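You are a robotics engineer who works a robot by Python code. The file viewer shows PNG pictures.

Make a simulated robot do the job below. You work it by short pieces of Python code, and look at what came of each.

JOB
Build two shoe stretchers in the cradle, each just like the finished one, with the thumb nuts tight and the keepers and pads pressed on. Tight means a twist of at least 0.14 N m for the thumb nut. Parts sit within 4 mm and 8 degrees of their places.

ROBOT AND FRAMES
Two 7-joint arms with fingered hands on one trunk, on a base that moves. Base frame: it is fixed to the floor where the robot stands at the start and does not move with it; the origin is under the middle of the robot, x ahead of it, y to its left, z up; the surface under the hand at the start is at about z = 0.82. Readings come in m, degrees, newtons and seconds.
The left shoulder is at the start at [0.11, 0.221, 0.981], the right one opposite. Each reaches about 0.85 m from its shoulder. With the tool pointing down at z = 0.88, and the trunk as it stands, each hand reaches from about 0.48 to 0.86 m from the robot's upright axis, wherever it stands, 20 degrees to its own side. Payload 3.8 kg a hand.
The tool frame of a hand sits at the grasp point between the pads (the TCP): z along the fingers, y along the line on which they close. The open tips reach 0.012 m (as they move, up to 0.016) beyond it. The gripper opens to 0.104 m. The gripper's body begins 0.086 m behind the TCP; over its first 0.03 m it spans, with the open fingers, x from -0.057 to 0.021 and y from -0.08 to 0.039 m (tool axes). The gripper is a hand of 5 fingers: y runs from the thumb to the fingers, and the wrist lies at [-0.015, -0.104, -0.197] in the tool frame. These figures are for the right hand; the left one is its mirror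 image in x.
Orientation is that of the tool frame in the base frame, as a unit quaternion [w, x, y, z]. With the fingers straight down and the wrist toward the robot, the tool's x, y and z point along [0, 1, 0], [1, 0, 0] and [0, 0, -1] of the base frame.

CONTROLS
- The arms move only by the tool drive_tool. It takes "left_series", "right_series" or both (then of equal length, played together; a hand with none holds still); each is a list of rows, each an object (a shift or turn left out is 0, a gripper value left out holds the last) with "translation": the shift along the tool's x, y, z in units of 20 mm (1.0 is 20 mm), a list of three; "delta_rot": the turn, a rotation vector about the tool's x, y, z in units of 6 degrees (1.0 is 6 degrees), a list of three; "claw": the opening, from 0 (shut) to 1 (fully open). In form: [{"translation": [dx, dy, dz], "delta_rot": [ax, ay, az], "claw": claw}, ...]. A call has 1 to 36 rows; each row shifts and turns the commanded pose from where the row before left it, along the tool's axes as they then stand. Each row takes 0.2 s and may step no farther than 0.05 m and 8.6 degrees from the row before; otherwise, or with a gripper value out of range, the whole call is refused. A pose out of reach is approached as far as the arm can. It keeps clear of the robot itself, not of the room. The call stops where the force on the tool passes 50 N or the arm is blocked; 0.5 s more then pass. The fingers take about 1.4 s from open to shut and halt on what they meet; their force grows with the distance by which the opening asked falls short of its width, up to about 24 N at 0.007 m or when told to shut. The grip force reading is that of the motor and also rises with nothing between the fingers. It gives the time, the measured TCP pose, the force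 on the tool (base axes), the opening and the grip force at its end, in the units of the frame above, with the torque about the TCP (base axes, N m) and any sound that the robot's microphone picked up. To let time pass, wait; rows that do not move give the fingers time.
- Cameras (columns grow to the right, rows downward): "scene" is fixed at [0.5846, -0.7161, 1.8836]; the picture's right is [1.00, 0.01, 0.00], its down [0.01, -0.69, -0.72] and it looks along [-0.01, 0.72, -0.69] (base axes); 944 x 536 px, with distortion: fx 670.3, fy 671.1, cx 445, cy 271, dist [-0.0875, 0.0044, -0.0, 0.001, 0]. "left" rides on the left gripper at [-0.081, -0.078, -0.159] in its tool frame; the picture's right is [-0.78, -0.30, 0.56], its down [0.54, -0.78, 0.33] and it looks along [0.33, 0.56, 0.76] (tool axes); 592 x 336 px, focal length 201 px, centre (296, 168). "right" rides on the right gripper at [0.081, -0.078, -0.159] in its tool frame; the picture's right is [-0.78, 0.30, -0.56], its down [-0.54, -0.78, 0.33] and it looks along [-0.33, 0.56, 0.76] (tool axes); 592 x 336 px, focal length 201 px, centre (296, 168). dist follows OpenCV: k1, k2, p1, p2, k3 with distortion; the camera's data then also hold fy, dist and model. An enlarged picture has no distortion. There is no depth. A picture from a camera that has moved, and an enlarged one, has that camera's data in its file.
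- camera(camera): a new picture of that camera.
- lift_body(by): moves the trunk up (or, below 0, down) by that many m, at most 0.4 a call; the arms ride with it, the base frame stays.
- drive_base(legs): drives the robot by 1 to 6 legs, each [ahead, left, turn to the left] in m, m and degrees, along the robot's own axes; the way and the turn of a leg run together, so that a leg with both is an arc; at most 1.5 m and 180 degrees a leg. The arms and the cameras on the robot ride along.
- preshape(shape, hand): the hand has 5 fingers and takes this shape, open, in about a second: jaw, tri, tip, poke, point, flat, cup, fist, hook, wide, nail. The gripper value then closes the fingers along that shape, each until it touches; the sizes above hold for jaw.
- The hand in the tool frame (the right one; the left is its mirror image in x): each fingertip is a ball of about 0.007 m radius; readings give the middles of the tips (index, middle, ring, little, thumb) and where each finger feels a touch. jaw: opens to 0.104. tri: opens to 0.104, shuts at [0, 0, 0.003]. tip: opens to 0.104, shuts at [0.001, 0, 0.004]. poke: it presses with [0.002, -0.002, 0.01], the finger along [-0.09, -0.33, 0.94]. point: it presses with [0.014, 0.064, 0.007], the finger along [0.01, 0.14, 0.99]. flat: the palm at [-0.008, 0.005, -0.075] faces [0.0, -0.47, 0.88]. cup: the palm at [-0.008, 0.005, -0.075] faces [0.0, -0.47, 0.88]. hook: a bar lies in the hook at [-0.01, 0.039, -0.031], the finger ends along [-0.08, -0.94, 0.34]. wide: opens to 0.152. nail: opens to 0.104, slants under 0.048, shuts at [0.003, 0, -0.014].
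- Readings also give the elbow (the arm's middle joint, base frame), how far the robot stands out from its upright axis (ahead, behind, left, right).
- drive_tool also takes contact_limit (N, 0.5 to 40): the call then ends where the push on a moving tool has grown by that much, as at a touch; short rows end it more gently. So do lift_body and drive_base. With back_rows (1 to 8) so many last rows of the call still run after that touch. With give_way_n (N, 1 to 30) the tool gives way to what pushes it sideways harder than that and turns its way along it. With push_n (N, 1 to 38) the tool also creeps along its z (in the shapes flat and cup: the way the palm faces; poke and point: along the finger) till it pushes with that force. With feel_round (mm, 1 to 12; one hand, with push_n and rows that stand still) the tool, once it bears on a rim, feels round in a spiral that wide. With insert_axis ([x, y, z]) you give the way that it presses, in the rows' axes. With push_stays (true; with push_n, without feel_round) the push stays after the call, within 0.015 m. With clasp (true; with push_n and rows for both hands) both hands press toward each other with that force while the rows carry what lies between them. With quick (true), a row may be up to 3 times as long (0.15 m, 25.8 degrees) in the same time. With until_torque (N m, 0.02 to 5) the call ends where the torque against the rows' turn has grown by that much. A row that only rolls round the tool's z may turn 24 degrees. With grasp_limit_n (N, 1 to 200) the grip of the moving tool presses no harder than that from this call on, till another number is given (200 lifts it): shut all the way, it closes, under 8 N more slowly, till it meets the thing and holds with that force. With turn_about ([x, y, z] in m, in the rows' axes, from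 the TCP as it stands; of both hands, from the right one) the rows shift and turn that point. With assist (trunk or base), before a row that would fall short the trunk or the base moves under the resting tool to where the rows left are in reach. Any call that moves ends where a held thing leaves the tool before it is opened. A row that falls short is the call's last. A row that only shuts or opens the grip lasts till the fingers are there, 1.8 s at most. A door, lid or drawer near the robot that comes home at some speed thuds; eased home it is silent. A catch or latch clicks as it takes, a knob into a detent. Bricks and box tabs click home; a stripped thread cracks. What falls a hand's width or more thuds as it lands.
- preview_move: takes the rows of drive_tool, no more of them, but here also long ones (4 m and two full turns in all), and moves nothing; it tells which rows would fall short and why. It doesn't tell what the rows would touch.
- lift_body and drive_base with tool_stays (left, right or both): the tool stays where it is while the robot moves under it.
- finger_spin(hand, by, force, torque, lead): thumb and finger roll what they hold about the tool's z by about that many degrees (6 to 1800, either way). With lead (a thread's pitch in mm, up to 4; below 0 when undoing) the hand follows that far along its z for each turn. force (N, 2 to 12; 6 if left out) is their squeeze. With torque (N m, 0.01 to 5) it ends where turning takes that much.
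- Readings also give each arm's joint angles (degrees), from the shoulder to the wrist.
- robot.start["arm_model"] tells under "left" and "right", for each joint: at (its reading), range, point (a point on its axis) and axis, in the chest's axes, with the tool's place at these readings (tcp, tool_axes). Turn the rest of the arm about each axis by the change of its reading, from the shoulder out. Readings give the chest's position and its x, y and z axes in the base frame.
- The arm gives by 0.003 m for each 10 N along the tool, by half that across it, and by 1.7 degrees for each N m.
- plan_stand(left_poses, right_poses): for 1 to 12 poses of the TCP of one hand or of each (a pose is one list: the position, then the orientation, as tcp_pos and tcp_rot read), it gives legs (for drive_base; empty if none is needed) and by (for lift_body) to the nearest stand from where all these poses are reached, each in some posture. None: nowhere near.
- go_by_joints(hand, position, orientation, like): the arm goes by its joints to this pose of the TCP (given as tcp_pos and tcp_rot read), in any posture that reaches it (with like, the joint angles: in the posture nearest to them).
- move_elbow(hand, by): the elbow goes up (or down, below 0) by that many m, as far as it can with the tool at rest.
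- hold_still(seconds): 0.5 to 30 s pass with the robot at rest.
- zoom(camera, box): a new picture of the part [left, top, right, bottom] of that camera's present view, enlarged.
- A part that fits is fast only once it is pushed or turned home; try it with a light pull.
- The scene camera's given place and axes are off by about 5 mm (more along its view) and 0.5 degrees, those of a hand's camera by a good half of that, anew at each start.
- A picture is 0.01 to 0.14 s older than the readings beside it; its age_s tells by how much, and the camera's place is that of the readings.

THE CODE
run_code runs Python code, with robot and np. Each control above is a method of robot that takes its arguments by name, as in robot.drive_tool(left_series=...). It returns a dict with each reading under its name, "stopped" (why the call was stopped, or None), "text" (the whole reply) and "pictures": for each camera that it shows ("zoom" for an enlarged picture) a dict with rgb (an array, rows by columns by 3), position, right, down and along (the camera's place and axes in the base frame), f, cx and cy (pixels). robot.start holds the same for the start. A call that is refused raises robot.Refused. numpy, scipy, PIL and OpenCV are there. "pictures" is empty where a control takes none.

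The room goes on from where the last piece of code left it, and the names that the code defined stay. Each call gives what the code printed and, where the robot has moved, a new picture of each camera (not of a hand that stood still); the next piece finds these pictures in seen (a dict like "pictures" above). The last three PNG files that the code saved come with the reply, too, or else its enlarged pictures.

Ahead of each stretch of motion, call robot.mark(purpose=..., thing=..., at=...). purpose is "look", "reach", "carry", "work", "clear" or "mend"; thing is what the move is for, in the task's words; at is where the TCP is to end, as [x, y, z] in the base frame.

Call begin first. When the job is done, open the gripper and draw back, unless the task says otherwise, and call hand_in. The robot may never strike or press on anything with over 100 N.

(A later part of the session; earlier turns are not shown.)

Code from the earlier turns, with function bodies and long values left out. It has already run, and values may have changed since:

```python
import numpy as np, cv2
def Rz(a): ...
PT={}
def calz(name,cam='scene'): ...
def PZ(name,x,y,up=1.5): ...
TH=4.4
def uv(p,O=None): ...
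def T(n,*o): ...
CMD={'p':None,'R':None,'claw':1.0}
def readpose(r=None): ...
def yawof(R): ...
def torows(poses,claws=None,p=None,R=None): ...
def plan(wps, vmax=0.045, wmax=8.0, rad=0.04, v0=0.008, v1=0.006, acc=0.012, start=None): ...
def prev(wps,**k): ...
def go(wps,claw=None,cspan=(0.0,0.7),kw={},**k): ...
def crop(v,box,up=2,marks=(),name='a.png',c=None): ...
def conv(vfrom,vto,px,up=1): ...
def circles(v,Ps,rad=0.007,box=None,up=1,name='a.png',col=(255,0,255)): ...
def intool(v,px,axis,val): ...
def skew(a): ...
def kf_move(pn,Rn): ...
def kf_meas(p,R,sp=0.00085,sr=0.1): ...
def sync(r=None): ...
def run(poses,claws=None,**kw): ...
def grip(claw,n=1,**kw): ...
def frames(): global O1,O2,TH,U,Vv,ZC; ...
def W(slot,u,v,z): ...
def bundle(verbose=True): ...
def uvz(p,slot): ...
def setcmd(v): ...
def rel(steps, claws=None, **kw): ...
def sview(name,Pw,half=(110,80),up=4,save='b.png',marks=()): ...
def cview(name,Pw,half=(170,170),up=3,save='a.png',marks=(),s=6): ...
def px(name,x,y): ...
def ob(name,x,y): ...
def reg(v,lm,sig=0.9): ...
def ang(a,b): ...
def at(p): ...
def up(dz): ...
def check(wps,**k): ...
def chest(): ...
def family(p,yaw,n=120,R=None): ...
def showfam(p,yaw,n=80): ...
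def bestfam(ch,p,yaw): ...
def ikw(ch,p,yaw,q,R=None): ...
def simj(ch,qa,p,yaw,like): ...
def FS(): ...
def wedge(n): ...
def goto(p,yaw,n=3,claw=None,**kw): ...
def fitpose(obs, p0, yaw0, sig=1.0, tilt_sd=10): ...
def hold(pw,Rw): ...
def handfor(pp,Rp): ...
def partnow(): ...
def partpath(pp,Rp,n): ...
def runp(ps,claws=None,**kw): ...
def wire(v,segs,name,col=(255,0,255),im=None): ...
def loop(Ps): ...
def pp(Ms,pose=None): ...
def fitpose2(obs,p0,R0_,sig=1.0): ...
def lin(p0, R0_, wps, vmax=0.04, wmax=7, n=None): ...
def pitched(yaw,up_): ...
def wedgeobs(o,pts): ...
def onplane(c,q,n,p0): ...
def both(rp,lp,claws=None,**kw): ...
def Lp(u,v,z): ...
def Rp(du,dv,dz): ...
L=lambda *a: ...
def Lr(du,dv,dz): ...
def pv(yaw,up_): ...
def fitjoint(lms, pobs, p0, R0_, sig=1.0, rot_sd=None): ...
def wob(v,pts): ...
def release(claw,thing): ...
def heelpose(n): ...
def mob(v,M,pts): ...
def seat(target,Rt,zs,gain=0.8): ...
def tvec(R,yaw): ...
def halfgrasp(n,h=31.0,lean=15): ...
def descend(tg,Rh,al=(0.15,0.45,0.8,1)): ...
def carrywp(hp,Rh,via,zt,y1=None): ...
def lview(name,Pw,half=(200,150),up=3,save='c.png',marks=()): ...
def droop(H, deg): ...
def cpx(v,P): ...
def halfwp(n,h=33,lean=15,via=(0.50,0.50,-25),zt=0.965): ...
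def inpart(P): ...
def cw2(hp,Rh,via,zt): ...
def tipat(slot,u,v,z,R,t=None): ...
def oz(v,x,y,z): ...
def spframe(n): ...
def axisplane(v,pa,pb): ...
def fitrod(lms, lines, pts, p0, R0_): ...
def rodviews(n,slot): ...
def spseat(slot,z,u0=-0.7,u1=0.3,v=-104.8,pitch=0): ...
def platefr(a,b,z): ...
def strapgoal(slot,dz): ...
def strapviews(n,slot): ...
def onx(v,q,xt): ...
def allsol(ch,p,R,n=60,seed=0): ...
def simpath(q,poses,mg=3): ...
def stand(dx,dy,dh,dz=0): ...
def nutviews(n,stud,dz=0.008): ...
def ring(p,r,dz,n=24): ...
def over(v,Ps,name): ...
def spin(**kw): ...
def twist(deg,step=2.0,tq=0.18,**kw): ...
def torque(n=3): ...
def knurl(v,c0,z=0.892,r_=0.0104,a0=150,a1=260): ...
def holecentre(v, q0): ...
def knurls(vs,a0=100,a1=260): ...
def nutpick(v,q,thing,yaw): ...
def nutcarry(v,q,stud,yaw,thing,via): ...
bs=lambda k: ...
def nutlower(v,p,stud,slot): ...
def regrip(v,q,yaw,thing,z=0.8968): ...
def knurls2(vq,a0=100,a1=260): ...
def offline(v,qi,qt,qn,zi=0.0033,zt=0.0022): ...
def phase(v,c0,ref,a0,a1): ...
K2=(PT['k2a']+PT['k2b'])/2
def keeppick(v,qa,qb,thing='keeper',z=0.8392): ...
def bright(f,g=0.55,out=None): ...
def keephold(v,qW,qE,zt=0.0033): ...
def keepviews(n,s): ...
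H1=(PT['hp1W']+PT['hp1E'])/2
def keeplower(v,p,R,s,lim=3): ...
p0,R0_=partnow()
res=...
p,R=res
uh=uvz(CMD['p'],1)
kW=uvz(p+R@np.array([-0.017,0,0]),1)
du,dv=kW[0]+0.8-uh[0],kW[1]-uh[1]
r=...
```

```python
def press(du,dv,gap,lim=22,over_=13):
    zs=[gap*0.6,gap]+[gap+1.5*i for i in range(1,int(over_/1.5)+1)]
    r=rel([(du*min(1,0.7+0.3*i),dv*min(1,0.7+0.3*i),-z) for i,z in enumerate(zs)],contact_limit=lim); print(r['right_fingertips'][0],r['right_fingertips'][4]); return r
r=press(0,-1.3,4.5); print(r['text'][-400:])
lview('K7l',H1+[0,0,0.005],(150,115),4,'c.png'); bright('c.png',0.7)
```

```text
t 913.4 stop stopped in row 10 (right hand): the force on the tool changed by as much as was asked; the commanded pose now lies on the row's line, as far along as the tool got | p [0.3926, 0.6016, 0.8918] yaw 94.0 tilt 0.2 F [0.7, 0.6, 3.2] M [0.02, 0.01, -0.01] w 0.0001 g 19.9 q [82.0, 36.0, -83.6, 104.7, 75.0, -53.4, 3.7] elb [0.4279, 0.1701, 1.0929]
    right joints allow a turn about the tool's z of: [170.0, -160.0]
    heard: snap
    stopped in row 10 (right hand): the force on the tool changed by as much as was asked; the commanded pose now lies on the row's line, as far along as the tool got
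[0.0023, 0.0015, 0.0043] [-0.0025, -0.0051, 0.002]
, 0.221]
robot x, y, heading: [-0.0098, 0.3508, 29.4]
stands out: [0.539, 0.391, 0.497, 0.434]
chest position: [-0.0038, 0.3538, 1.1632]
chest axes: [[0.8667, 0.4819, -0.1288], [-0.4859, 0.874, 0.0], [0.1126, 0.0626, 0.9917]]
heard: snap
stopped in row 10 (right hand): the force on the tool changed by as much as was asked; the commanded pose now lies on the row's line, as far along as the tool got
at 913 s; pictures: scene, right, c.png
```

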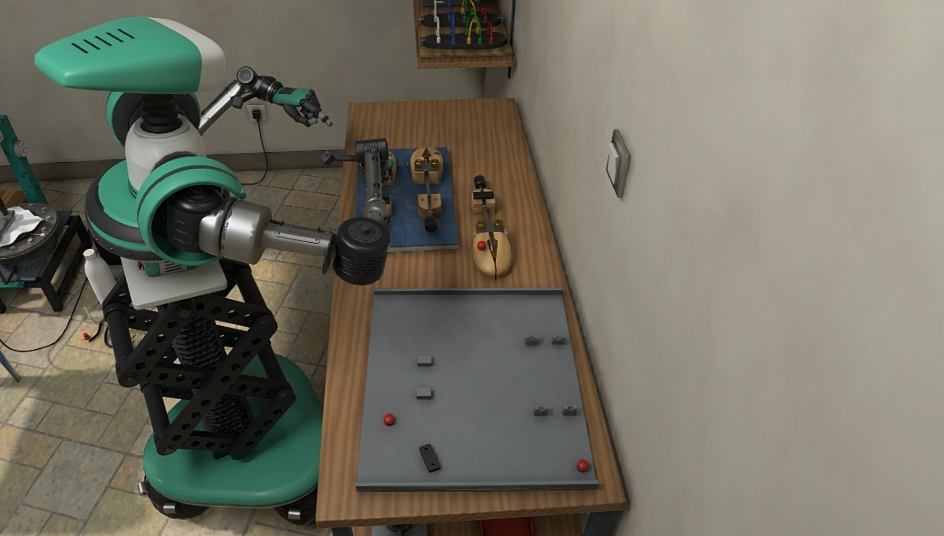

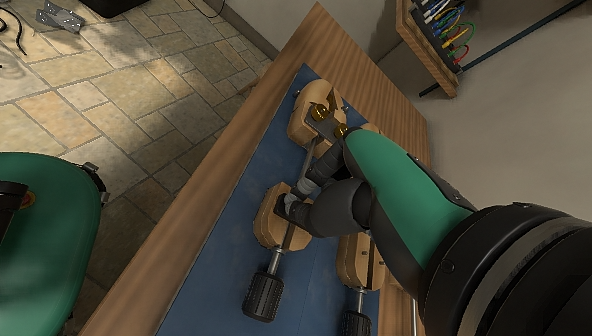

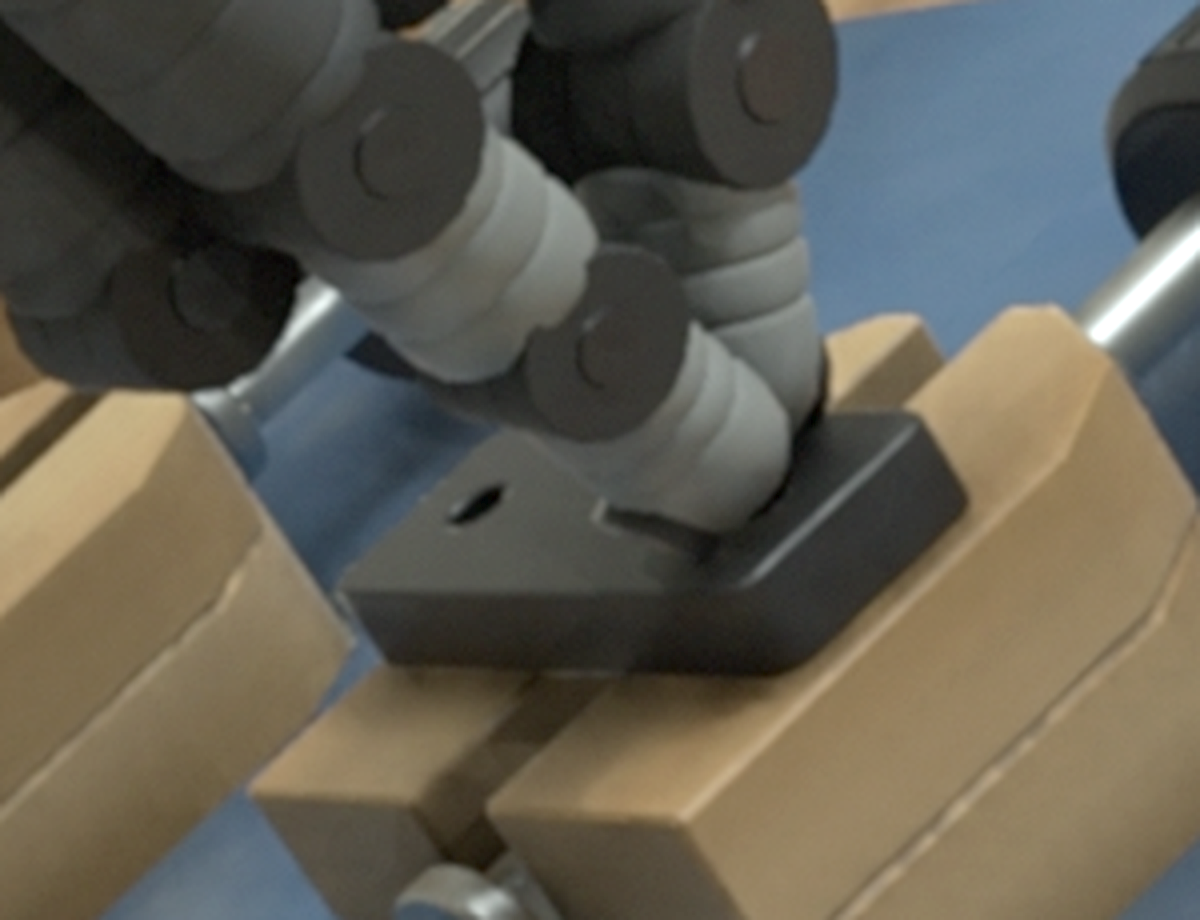

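```python
robot.mark(purpose='work',thing='keeper',at=at(PT['hp1E']+[0,0,0.012]))
r=rel([(2,0,3.5),(12,0,6),(26,0,6),(32.5,0,4.5)])
r=press(0,0,4.5)
lview('K8l',H1+[0,0,0.005],(150,115),4,'c.png'); bright('c.png',0.7)
```

```text
t 914.5 stop None | p [0.4247, 0.6031, 0.8949] yaw 94.0 tilt 0.0 F [-1.1, -0.9, -0.2] M [-0.01, 0.03, -0.02] w 0.0001 g 19.7 q [82.0, 35.6, -82.0, 99.0, 79.4, -53.8, -3.2] elb [0.4252, 0.1699, 1.0921]
    right joints allow a turn about the tool's z of: [180.0, -150.0]
    read-cmd mm [-0.3 -0.9 -1.4] deg [-0.12  0.11  0.  ]
t 917.4 stop stopped in row 10 (right hand): the force on the tool changed by as much as was asked; the commanded pose now lies on the row's line, as far along as the tool got | p [0.4257, 0.6044, 0.8922] yaw 94.0 tilt 0.2 F [0.1, 0.4, 1.1] M [0.03, 0.02, 0.01] w 0.0001 g 20.0 q [81.4, 35.4, -81.7, 98.6, 79.0, -53.7, -3.5] elb [0.4236, 0.1718, 1.0917]
    right joints allow a turn about the tool's z of: [180.0, -150.0]
    stopped in row 10 (right hand): the force on the tool changed by as much as was asked; the commanded pose now lies on the row's line, as far along as the tool got
[0.0023, 0.0015, 0.0043] [-0.0025, -0.0051, 0.002]
at 917 s; pictures: scene, right, c.png
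```

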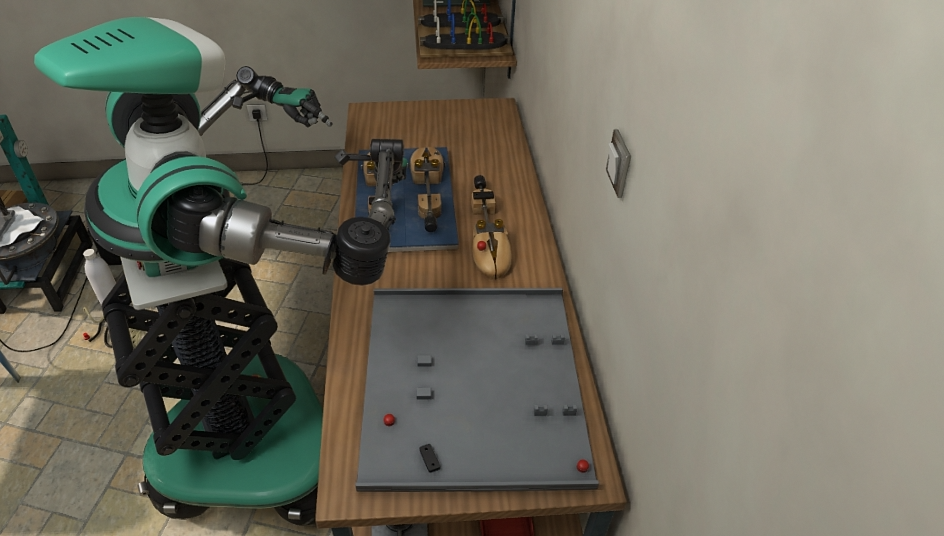

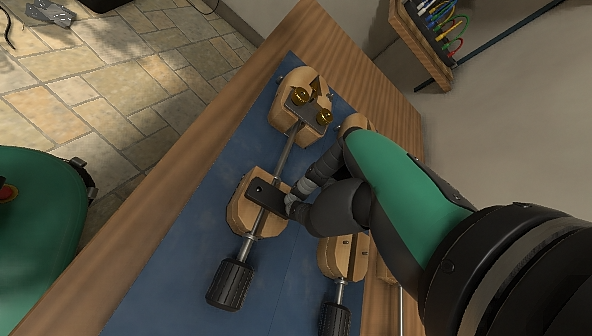

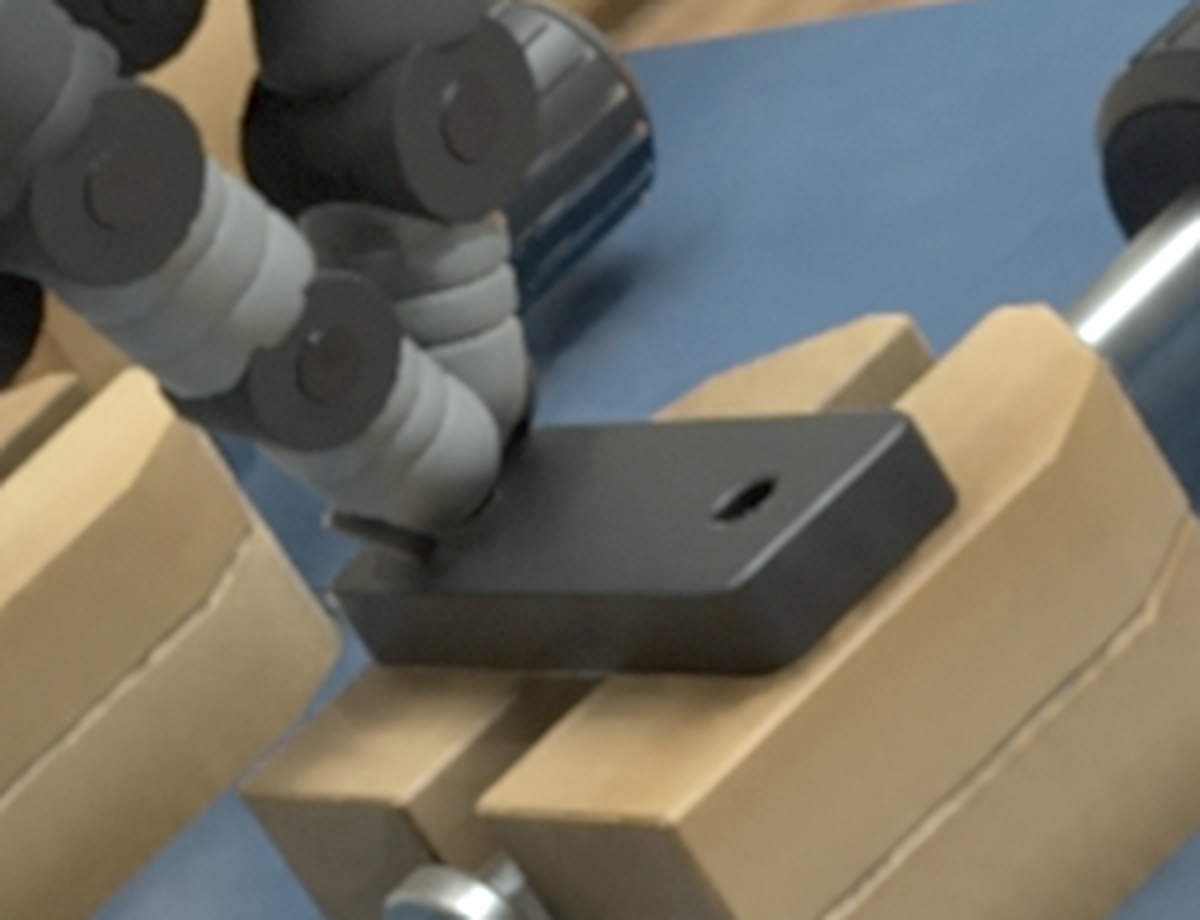

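```python
yw=23; hp=np.r_[K2[:2],0.858]
wp=[(CMD['p']+[0,0,0.06],CMD['yaw']),(np.array([0.52,0.3,0.95]),60),(np.r_[K2[:2],0.905],yw),(hp,yw)]
if check(wp):
    robot.mark(purpose='reach',thing='keeper',at=at(np.r_[K2[:2],0.84]))
    r=go(wp,claw=0.31,cspan=(0.15,0.6))
    cview('L1',K2,(260,200),2.3,'a.png',marks=[PT['k2a'],PT['k2b']]); print(r['right_fingertips'])
    sview('L1s',W(1,60,-70,0.87),(330,250),1.8,'b.png')
```

```text
t 922.2 stop None | p [0.5521, -0.0916, 0.8585] yaw 23.4 tilt 0.1 F [-0.6, -0.7, 0.4] M [0.02, 0.0, -0.01] w 0.0297 g 0.0 q [88.9, 121.5, -103.2, 93.1, 117.5, -37.4, -38.9] elb [0.1554, -0.1131, 1.171]
    right joints allow a turn about the tool's z of: [10.0, -140.0]
    read-cmd mm [ 0.8 -2.   0.5] deg [0.06 0.1  0.41]
[[0.0022, 0.0227, 0.0037], [-0.0095, -0.0044, -0.0471], [-0.0245, -0.0074, -0.0565], [-0.0355, -0.0082, -0.0615], [-0.0001, -0.0238, 0.0031]]
at 922 s; pictures: scene, right, a.png, b.png
```

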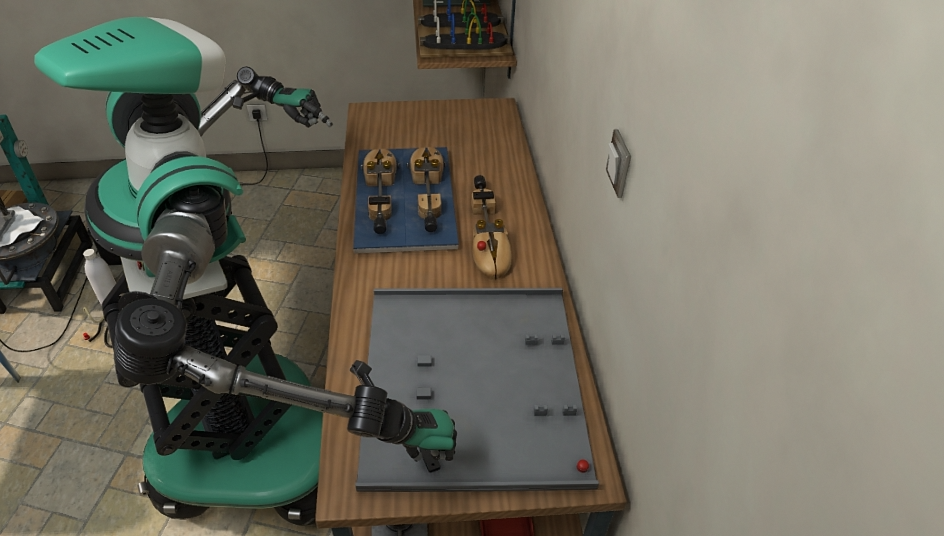

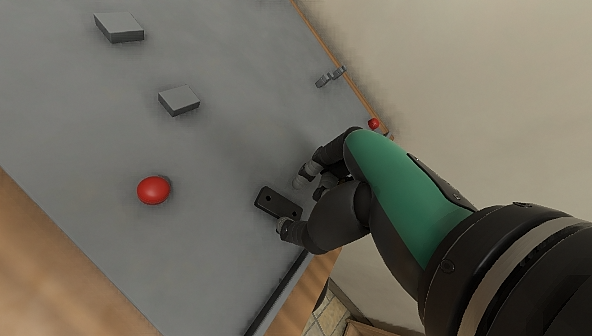

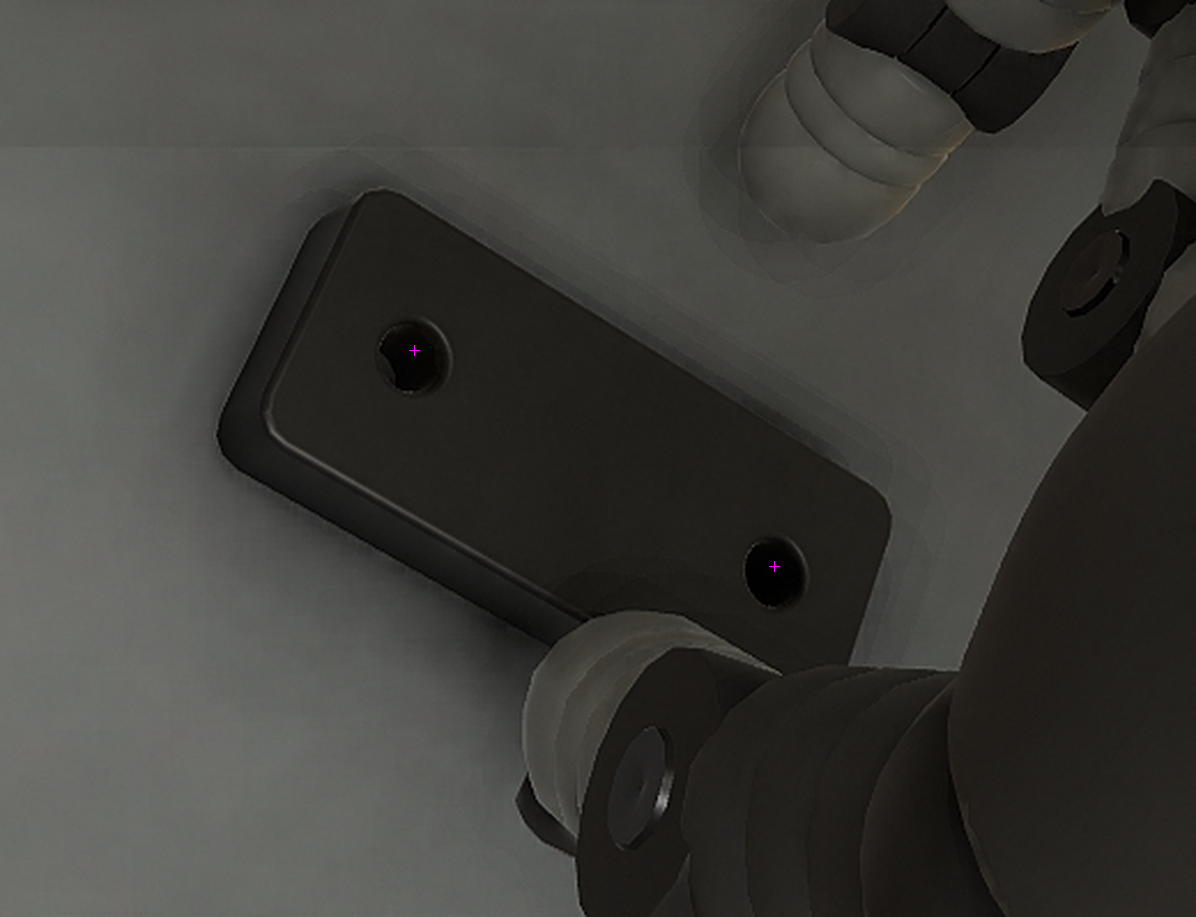

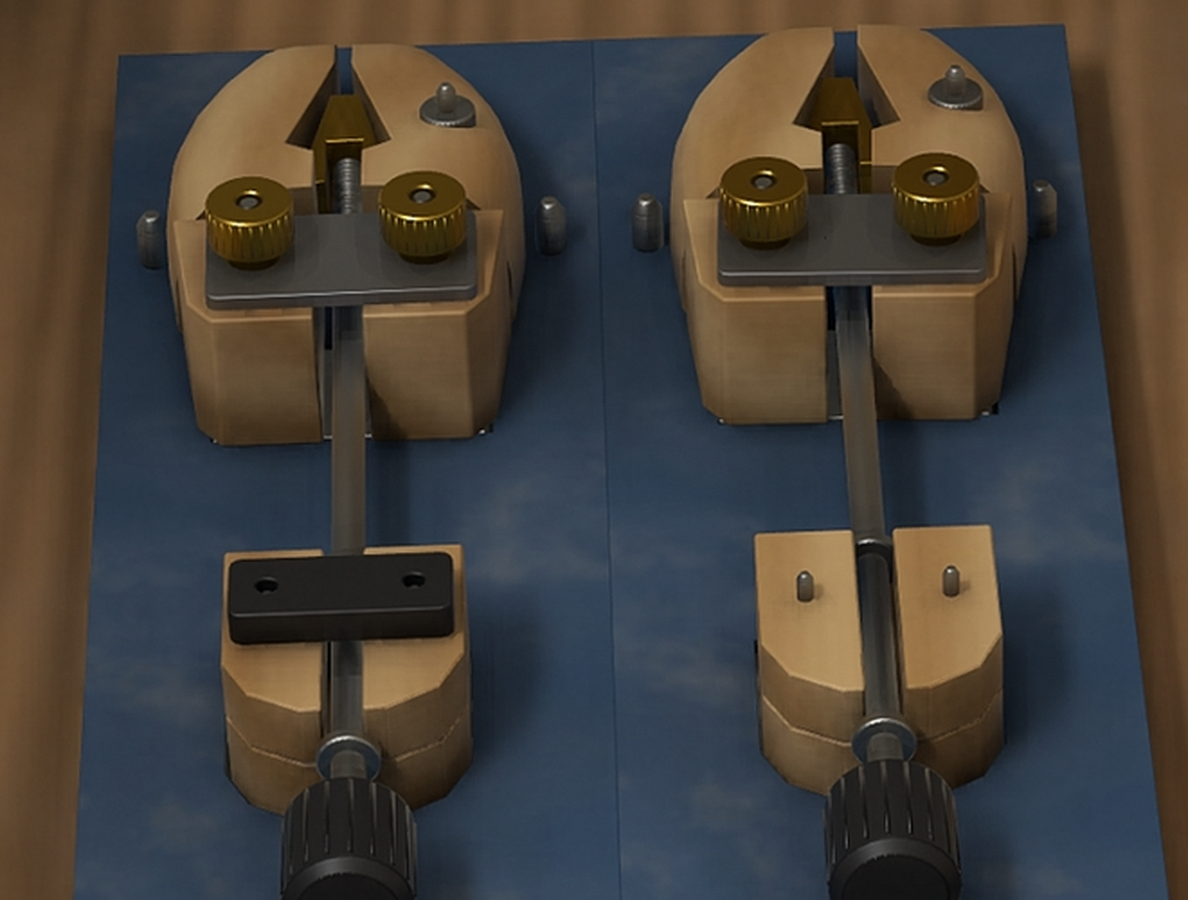

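```python
c=keeppick('L1',(414,356),(776,572),z=0.8402)
```

```text
keeper [ 0.551  -0.09    0.8372] len 34.1 yaw 22.7 shift [  0.2   0.2 -18.5]
t 923.3 stop None | p [0.5503, -0.0908, 0.8407] yaw 22.7 tilt 0.2 F [-0.4, 0.2, 0.5] M [0.02, 0.0, -0.02] w 0.0297 g 0.1 q [89.5, 120.6, -106.4, 92.4, 118.0, -34.6, -39.5] elb [0.1581, -0.1142, 1.1683]
    right joints allow a turn about the tool's z of: [10.0, -130.0]
    read-cmd mm [-1.9 -0.   0.5] deg [ 0.13  0.19 -0.03]
None
t 924.8 stop None | p [0.5502, -0.0907, 0.8407] yaw 22.7 tilt 0.2 F [0.0, 0.1, 1.2] M [-0.01, 0.01, -0.01] w 0.0161 g 10.2 q [89.4, 120.6, -106.4, 92.4, 118.0, -34.6, -39.5] elb [0.1581, -0.1142, 1.1683]
    left_mean force: [0.17, 0.17, 0.0]
    right_mean force: [0.11, 0.06, 0.45]
    right_touch: [[0.0, 0.0104, 0.0042], -, -, -, [-0.0003, -0.0122, 0.0039]]
    right joints allow a turn about the tool's z of: [10.0, -130.0]
    tips [-0.0001, 0.0149, 0.0036] [0.0006, -0.0171, 0.0024]
at 925 s; pictures: scene, right, a.png
```

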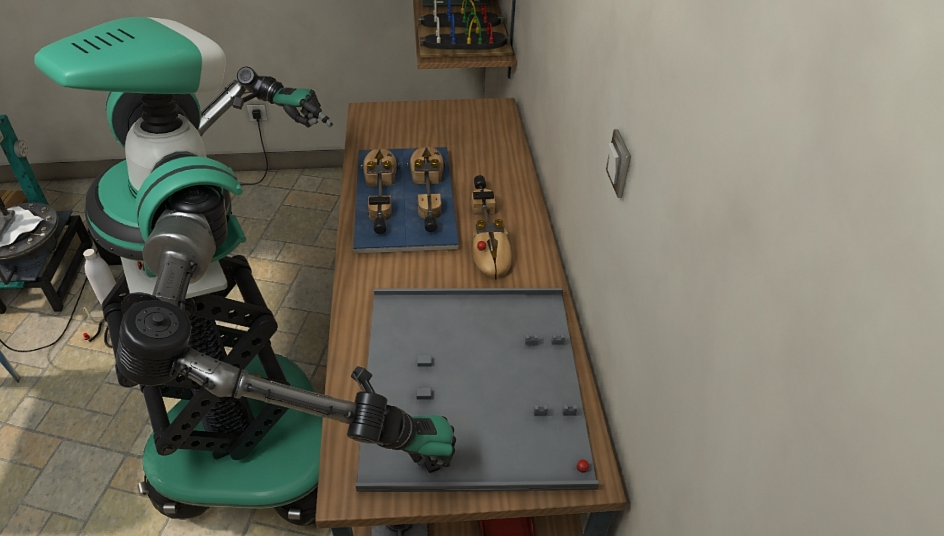

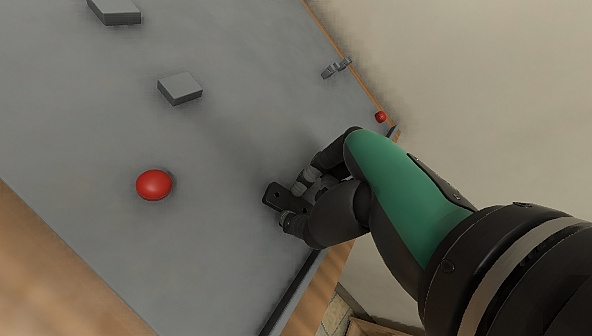

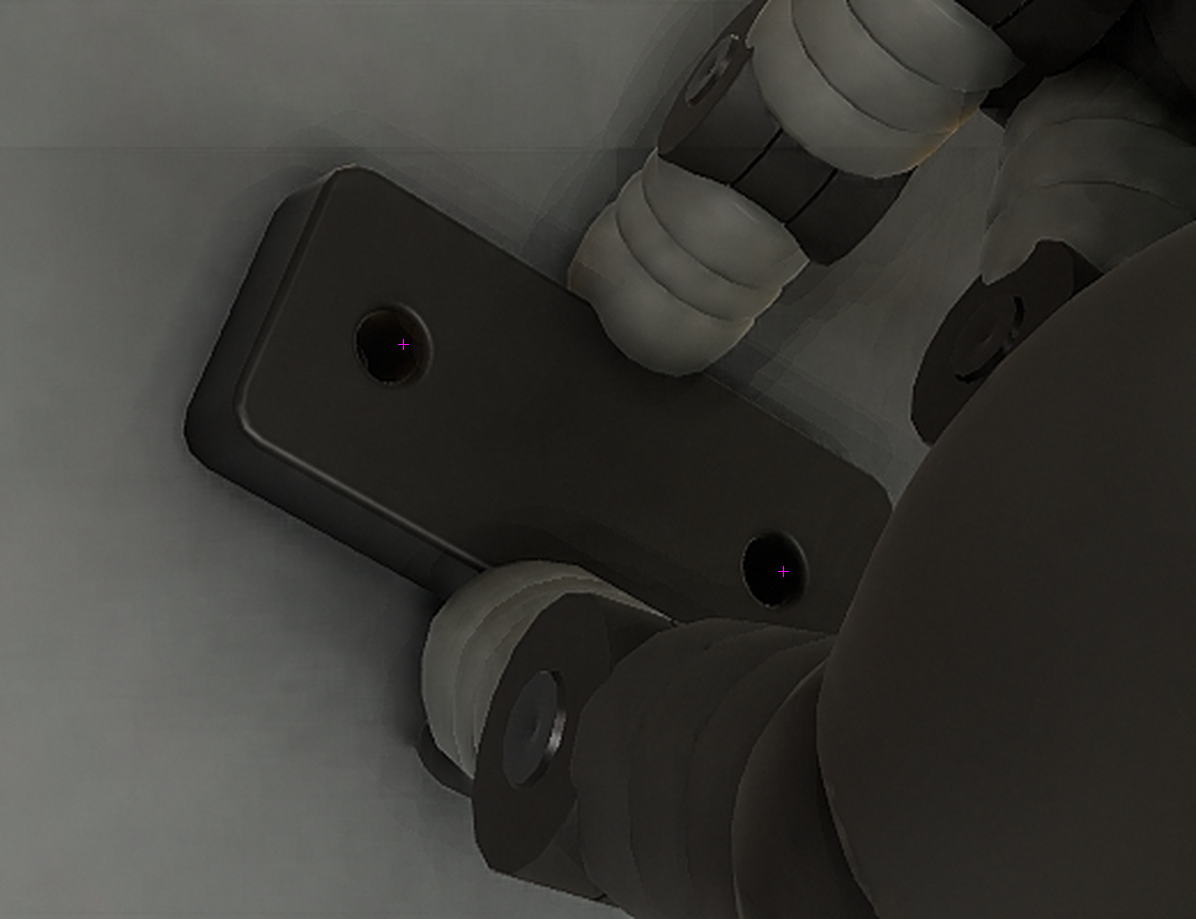

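```python
keephold('L1g',(394,343),(775,569),zt=0.0035)
H2=(PT['hp2W']+PT['hp2E'])/2; d=PT['hp2E']-PT['hp2W']; a2=np.degrees(np.arctan2(d[1],d[0])); print(a2)
hp,Rh=handfor(H2+[0,0,0.018],Rz(a2)); yw=yawof(Rh); print(hp,yw)
wp=[(CMD['p']+[0,0,0.06],CMD['yaw']),(np.array([0.56,0.28,0.95]),60),(np.r_[hp[:2],0.945],yw),(hp,yw)]
if check(wp,vmax=0.035):
    robot.mark(purpose='carry',thing='keeper',at=at(hp)); r=go(wp,vmax=0.035,v0=0.004); print(r['right_fingertips']); keepviews('L2',2)
```

```text
in tool [ 1.1 -0.4  3.5] [-1.     0.005  0.   ] 34.0
4.524169164131393
[0.5337 0.6116 0.9005] 94.22952365365788
t 930.4 stop stopped in row 26 (right hand): the held thing left the tool; the commanded pose is now the measured one | p [0.5377, 0.6065, 0.9196] yaw 93.6 tilt 0.5 F [0.3, -0.5, -0.3] M [-0.02, 0.01, 0.04] w 0.0001 g 0.1 q [85.2, 29.4, -77.8, 73.5, 92.9, -59.2, -25.6] elb [0.4259, 0.2044, 1.1082]
    right joints allow a turn about the tool's z of: [160.0, -50.0]
    stopped in row 26 (right hand): the held thing left the tool; the commanded pose is now the measured one
[[0.0005, 0.0069, 0.005], [-0.0089, -0.0043, -0.0471], [-0.0249, -0.0067, -0.0563], [-0.0361, -0.0079, -0.0624], [0.0004, -0.0089, 0.0027]]
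at 930 s; pictures: scene, right, a.png, b.png, c.png
```

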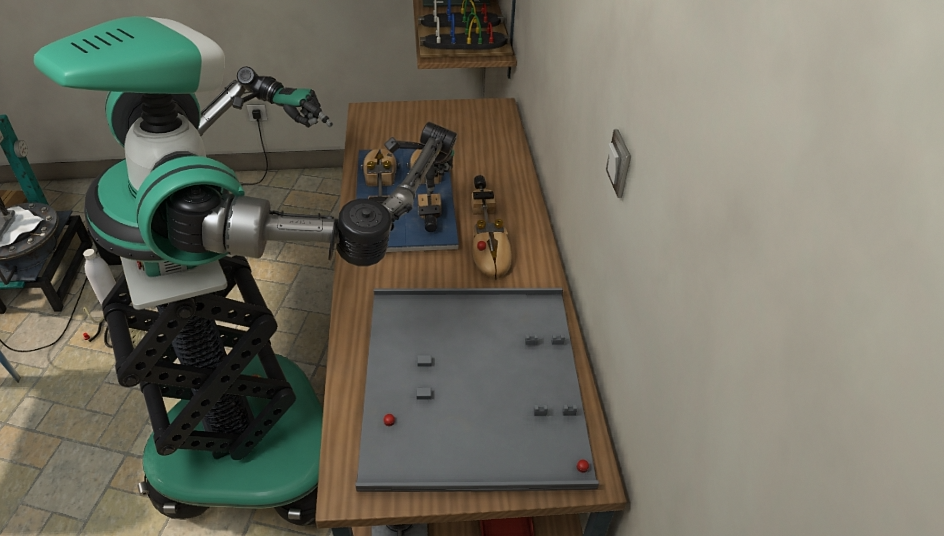

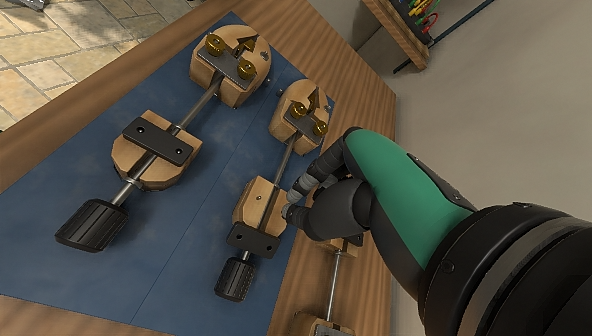

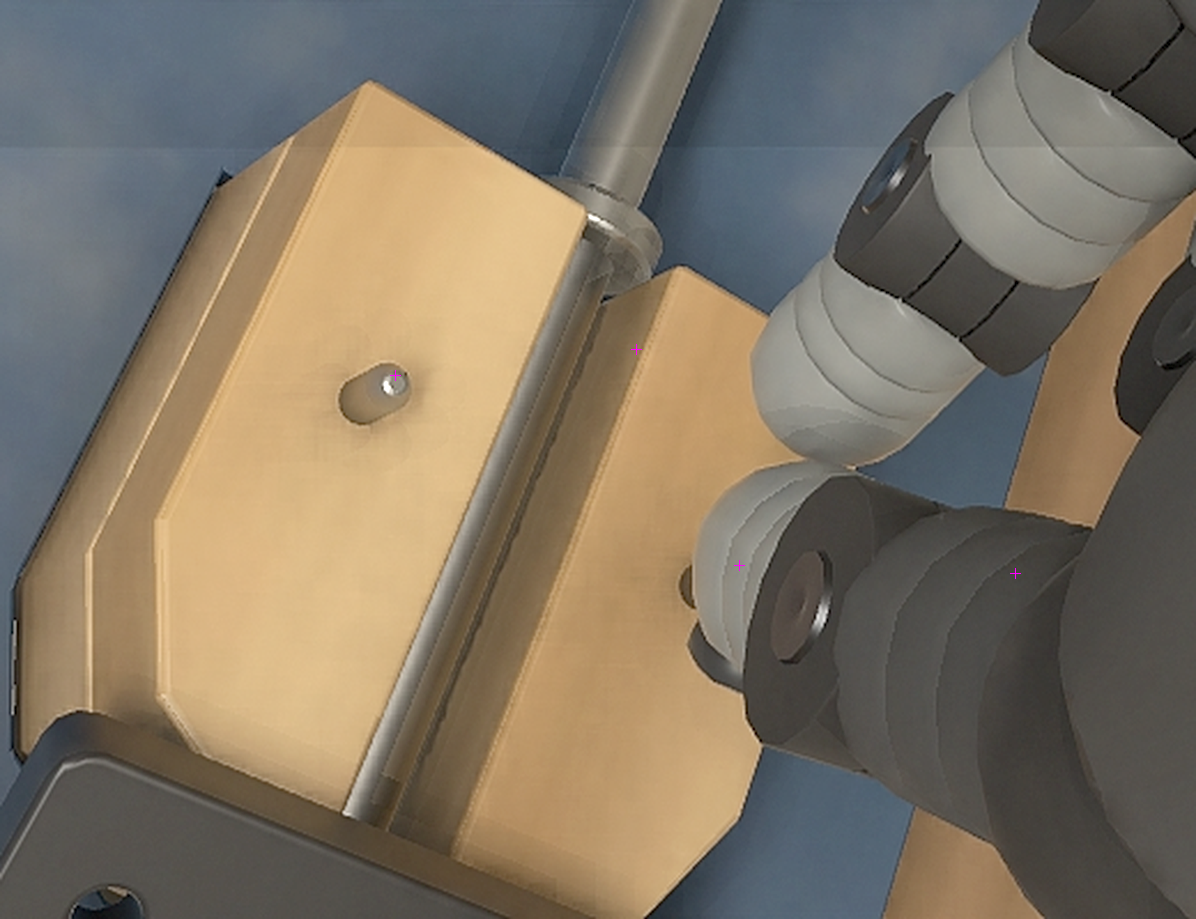

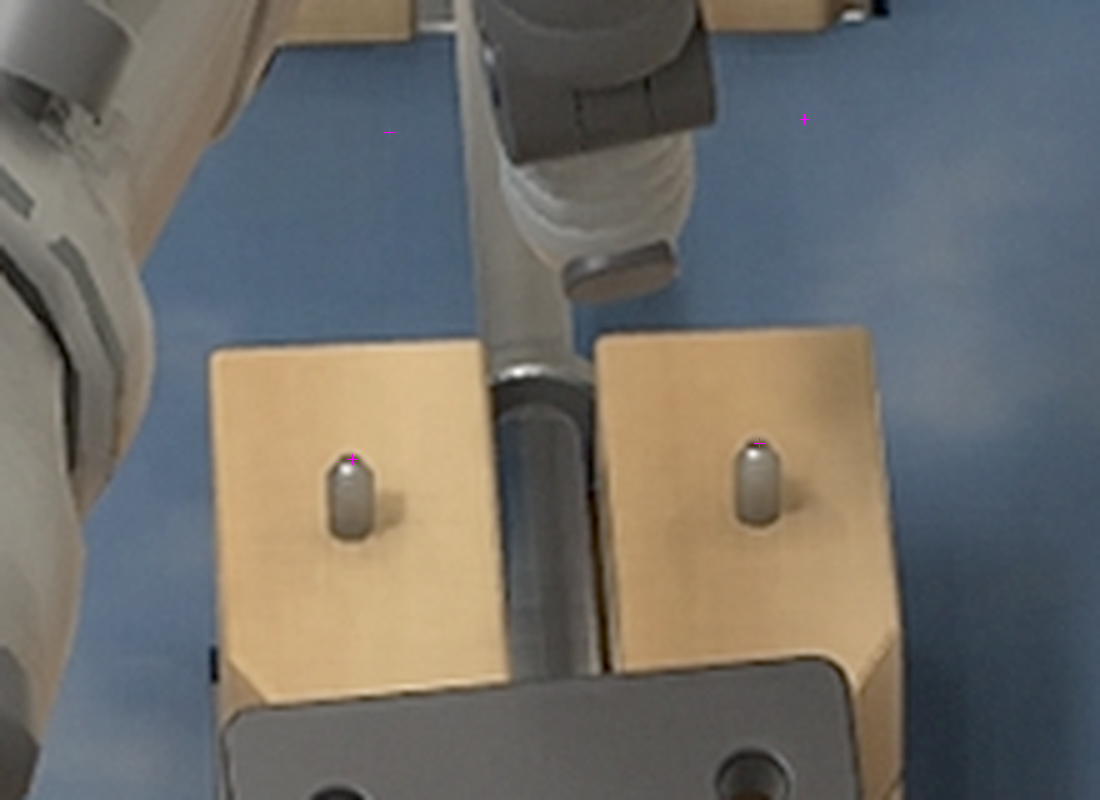

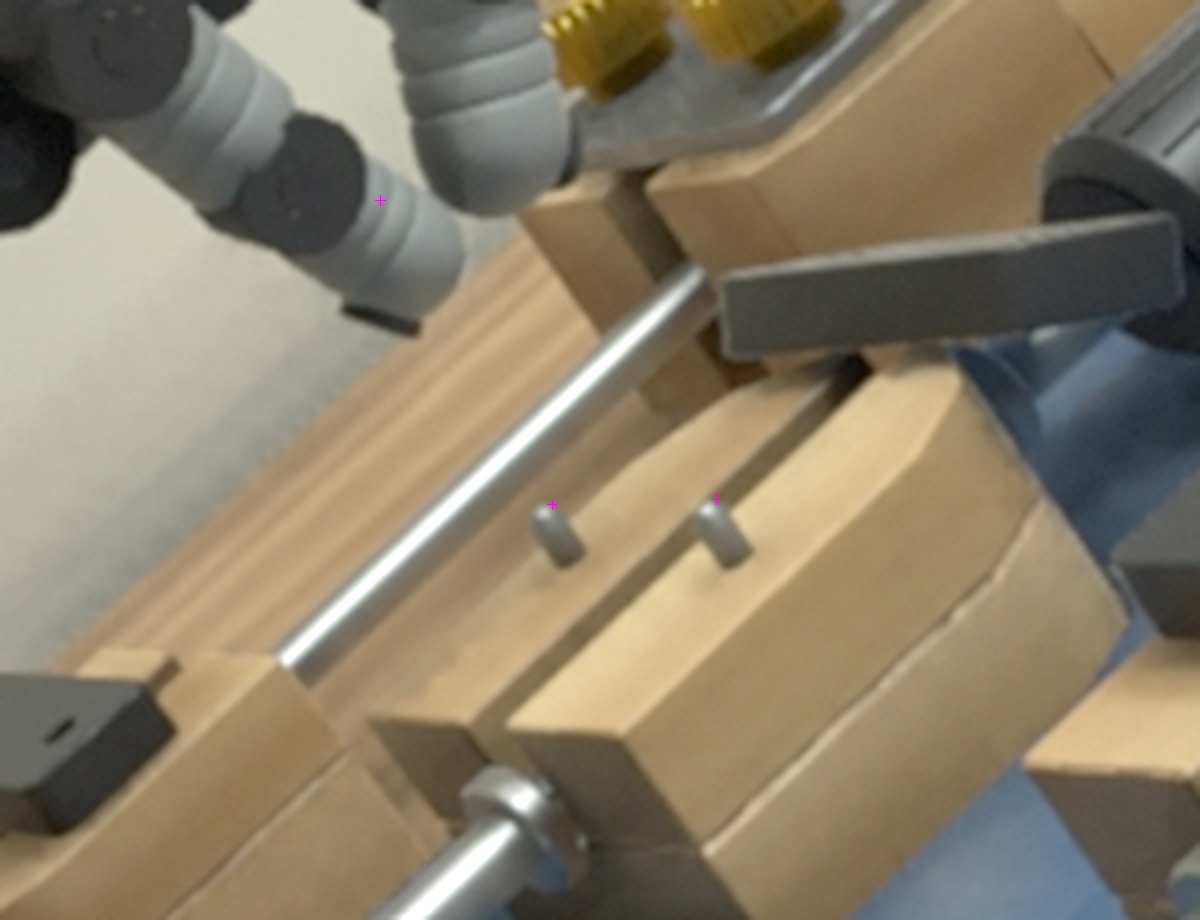

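```python
c_=W(2,0,-178,0.876)
cview('L3',c_,(260,200),2.3,'a.png'); bright('a.png',0.7); sview('L3s',c_,(110,90),5,'b.png'); bright('b.png',0.7); lview('L3l',c_,(130,100),4.6,'c.png'); bright('c.png',0.7)
```

```text
at 930 s; pictures: a.png, b.png, c.png
```

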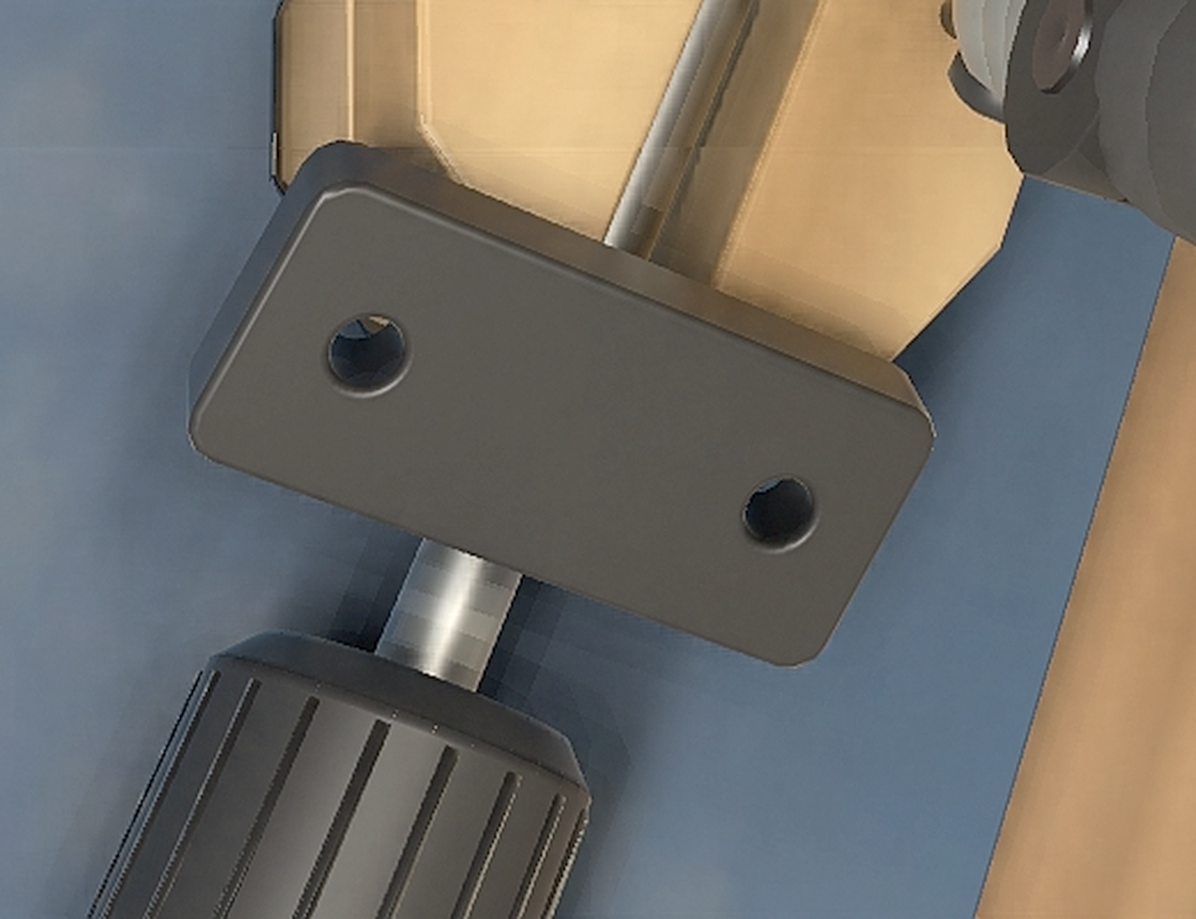

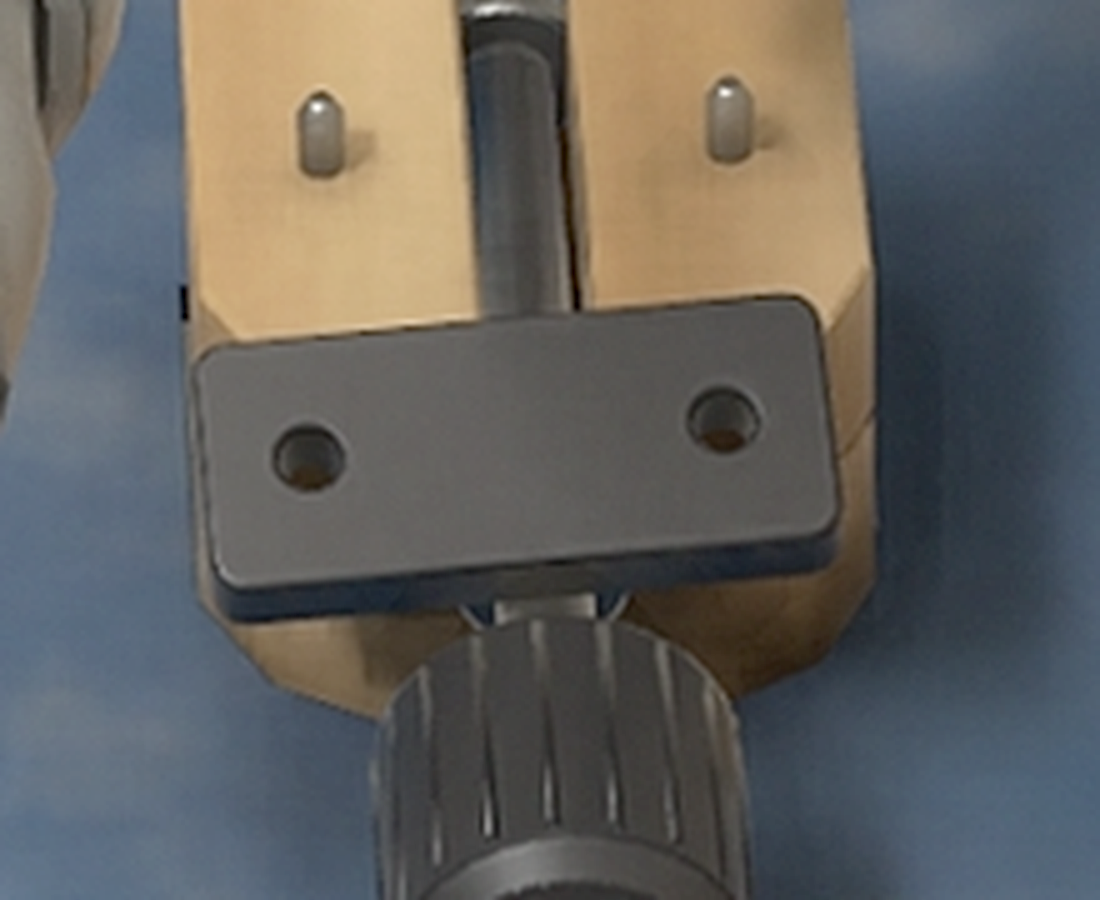

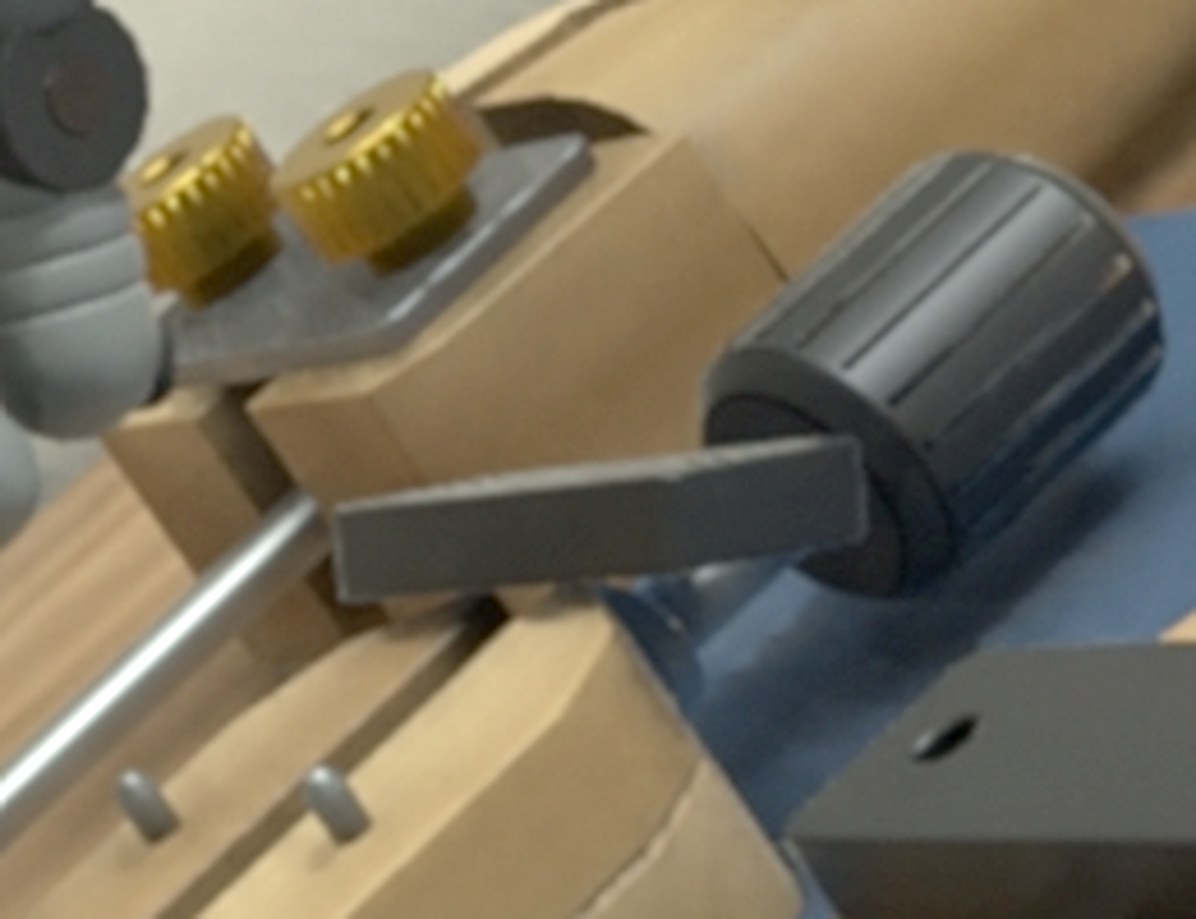

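```python
old={k:PT[k].copy() for k in ('hp2W','hp2E')}
PT['hp2W']=oz('L3s',319,96,0.879); PT['hp2E']=oz('L3s',728,81,0.879); sh=(PT['hp2W']+PT['hp2E']-old['hp2W']-old['hp2E'])/2; print('heel moved',(sh*1000).round(1))
for k in ('e2NW','e2NE','e2Wv','e2Wv2','e2iW','e2iE'): PT[k]=PT[k]+sh
res=fitjoint([('L3','e2Wv2',(422,122)),('L3l','hp2W',(320,772)),('L3l','hp2E',(131,777))],
 [('L3',(-17,0,0),(369,354)),('L3',(17,0,0),(780,513)),('L3s',(-17,0,0),(309,458)),('L3s',(17,0,0),(724,420)),
  ('L3s',(0,11,0),(510,318)),('L3s',(0,-11,0),(527,562)),('L3s',(0,-11,-9),(530,597)),
  ('L3',(-26,11,0),(328,178)),('L3',(26,11,0),(944,417)),('L3',(26,-11,0),(812,679)),('L3',(-26,-11,0),(180,447)),
  ('L3l',(25,10,0),(338,512)),('L3l',(25,10,-9),(340,600)),('L3l',(-25,-10,0),(855,437)),('L3l',(-25,-10,-9),(862,537))],c_,Rz(TH),rot_sd=40)
pk,Rk=res; print(uvz(pk,2),Rk.round(3))
for m in [(0,11,0),(0,11,-9),(0,-11,0),(0,-11,-9),(-26,0,-4.5),(26,0,-4.5),(0,0,-4.5)]: print(m,uvz(pk+Rk@(np.array(m)/1000),2))
print('knob front',uvz(oz('L3',400,660,0.879),2), uvz(oz('L3s',555,618,0.879),2))
for k in ('sp2t','sp2c1','sp2c2'): print(k,uvz(PT[k],2))
```

```text
heel moved [-0.   0.1  0. ]
res [1.7 1.5 1.2 0.6 1.3 0.7 0.4 1.4 1.6 1.5 2.6 3.1 1.6 2.6 1.1 1.4 1.1 1. ] sd [0.1 0.2 0.2] [0.7 0.4 0.2] dv [array([-0.7, -0.1,  1.1]), array([-0.6, -0.6,  0. ])] rot [31.5 -0.7  3.6]
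[  -2.9 -177.    37.1] [[ 0.991 -0.127  0.044]
 [ 0.131  0.844 -0.521]
 [ 0.029  0.522  0.853]]
(0, 11, 0) [  -3.6 -167.6   42.9]
(0, 11, -9) [  -3.6 -162.9   35.2]
(0, -11, 0) [  -2.2 -186.3   31.4]
(0, -11, -9) [  -2.2 -181.6   23.7]
(-26, 0, -4.5) [ -28.8 -176.1   32.5]
(26, 0, -4.5) [  23.  -173.1   34. ]
(0, 0, -4.5) [  -2.9 -174.6   33.3]
knob front [  -9.7 -195.3   39.1] [  -1.2 -202.8   39.1]
sp2t [ 245.5 -525.1    8.1]
sp2c1 [ 236.1 -695.3    8.1]
sp2c2 [ 232.2 -763.5    8.1]
at 930 s; pictures: none, as the robot has not moved
```

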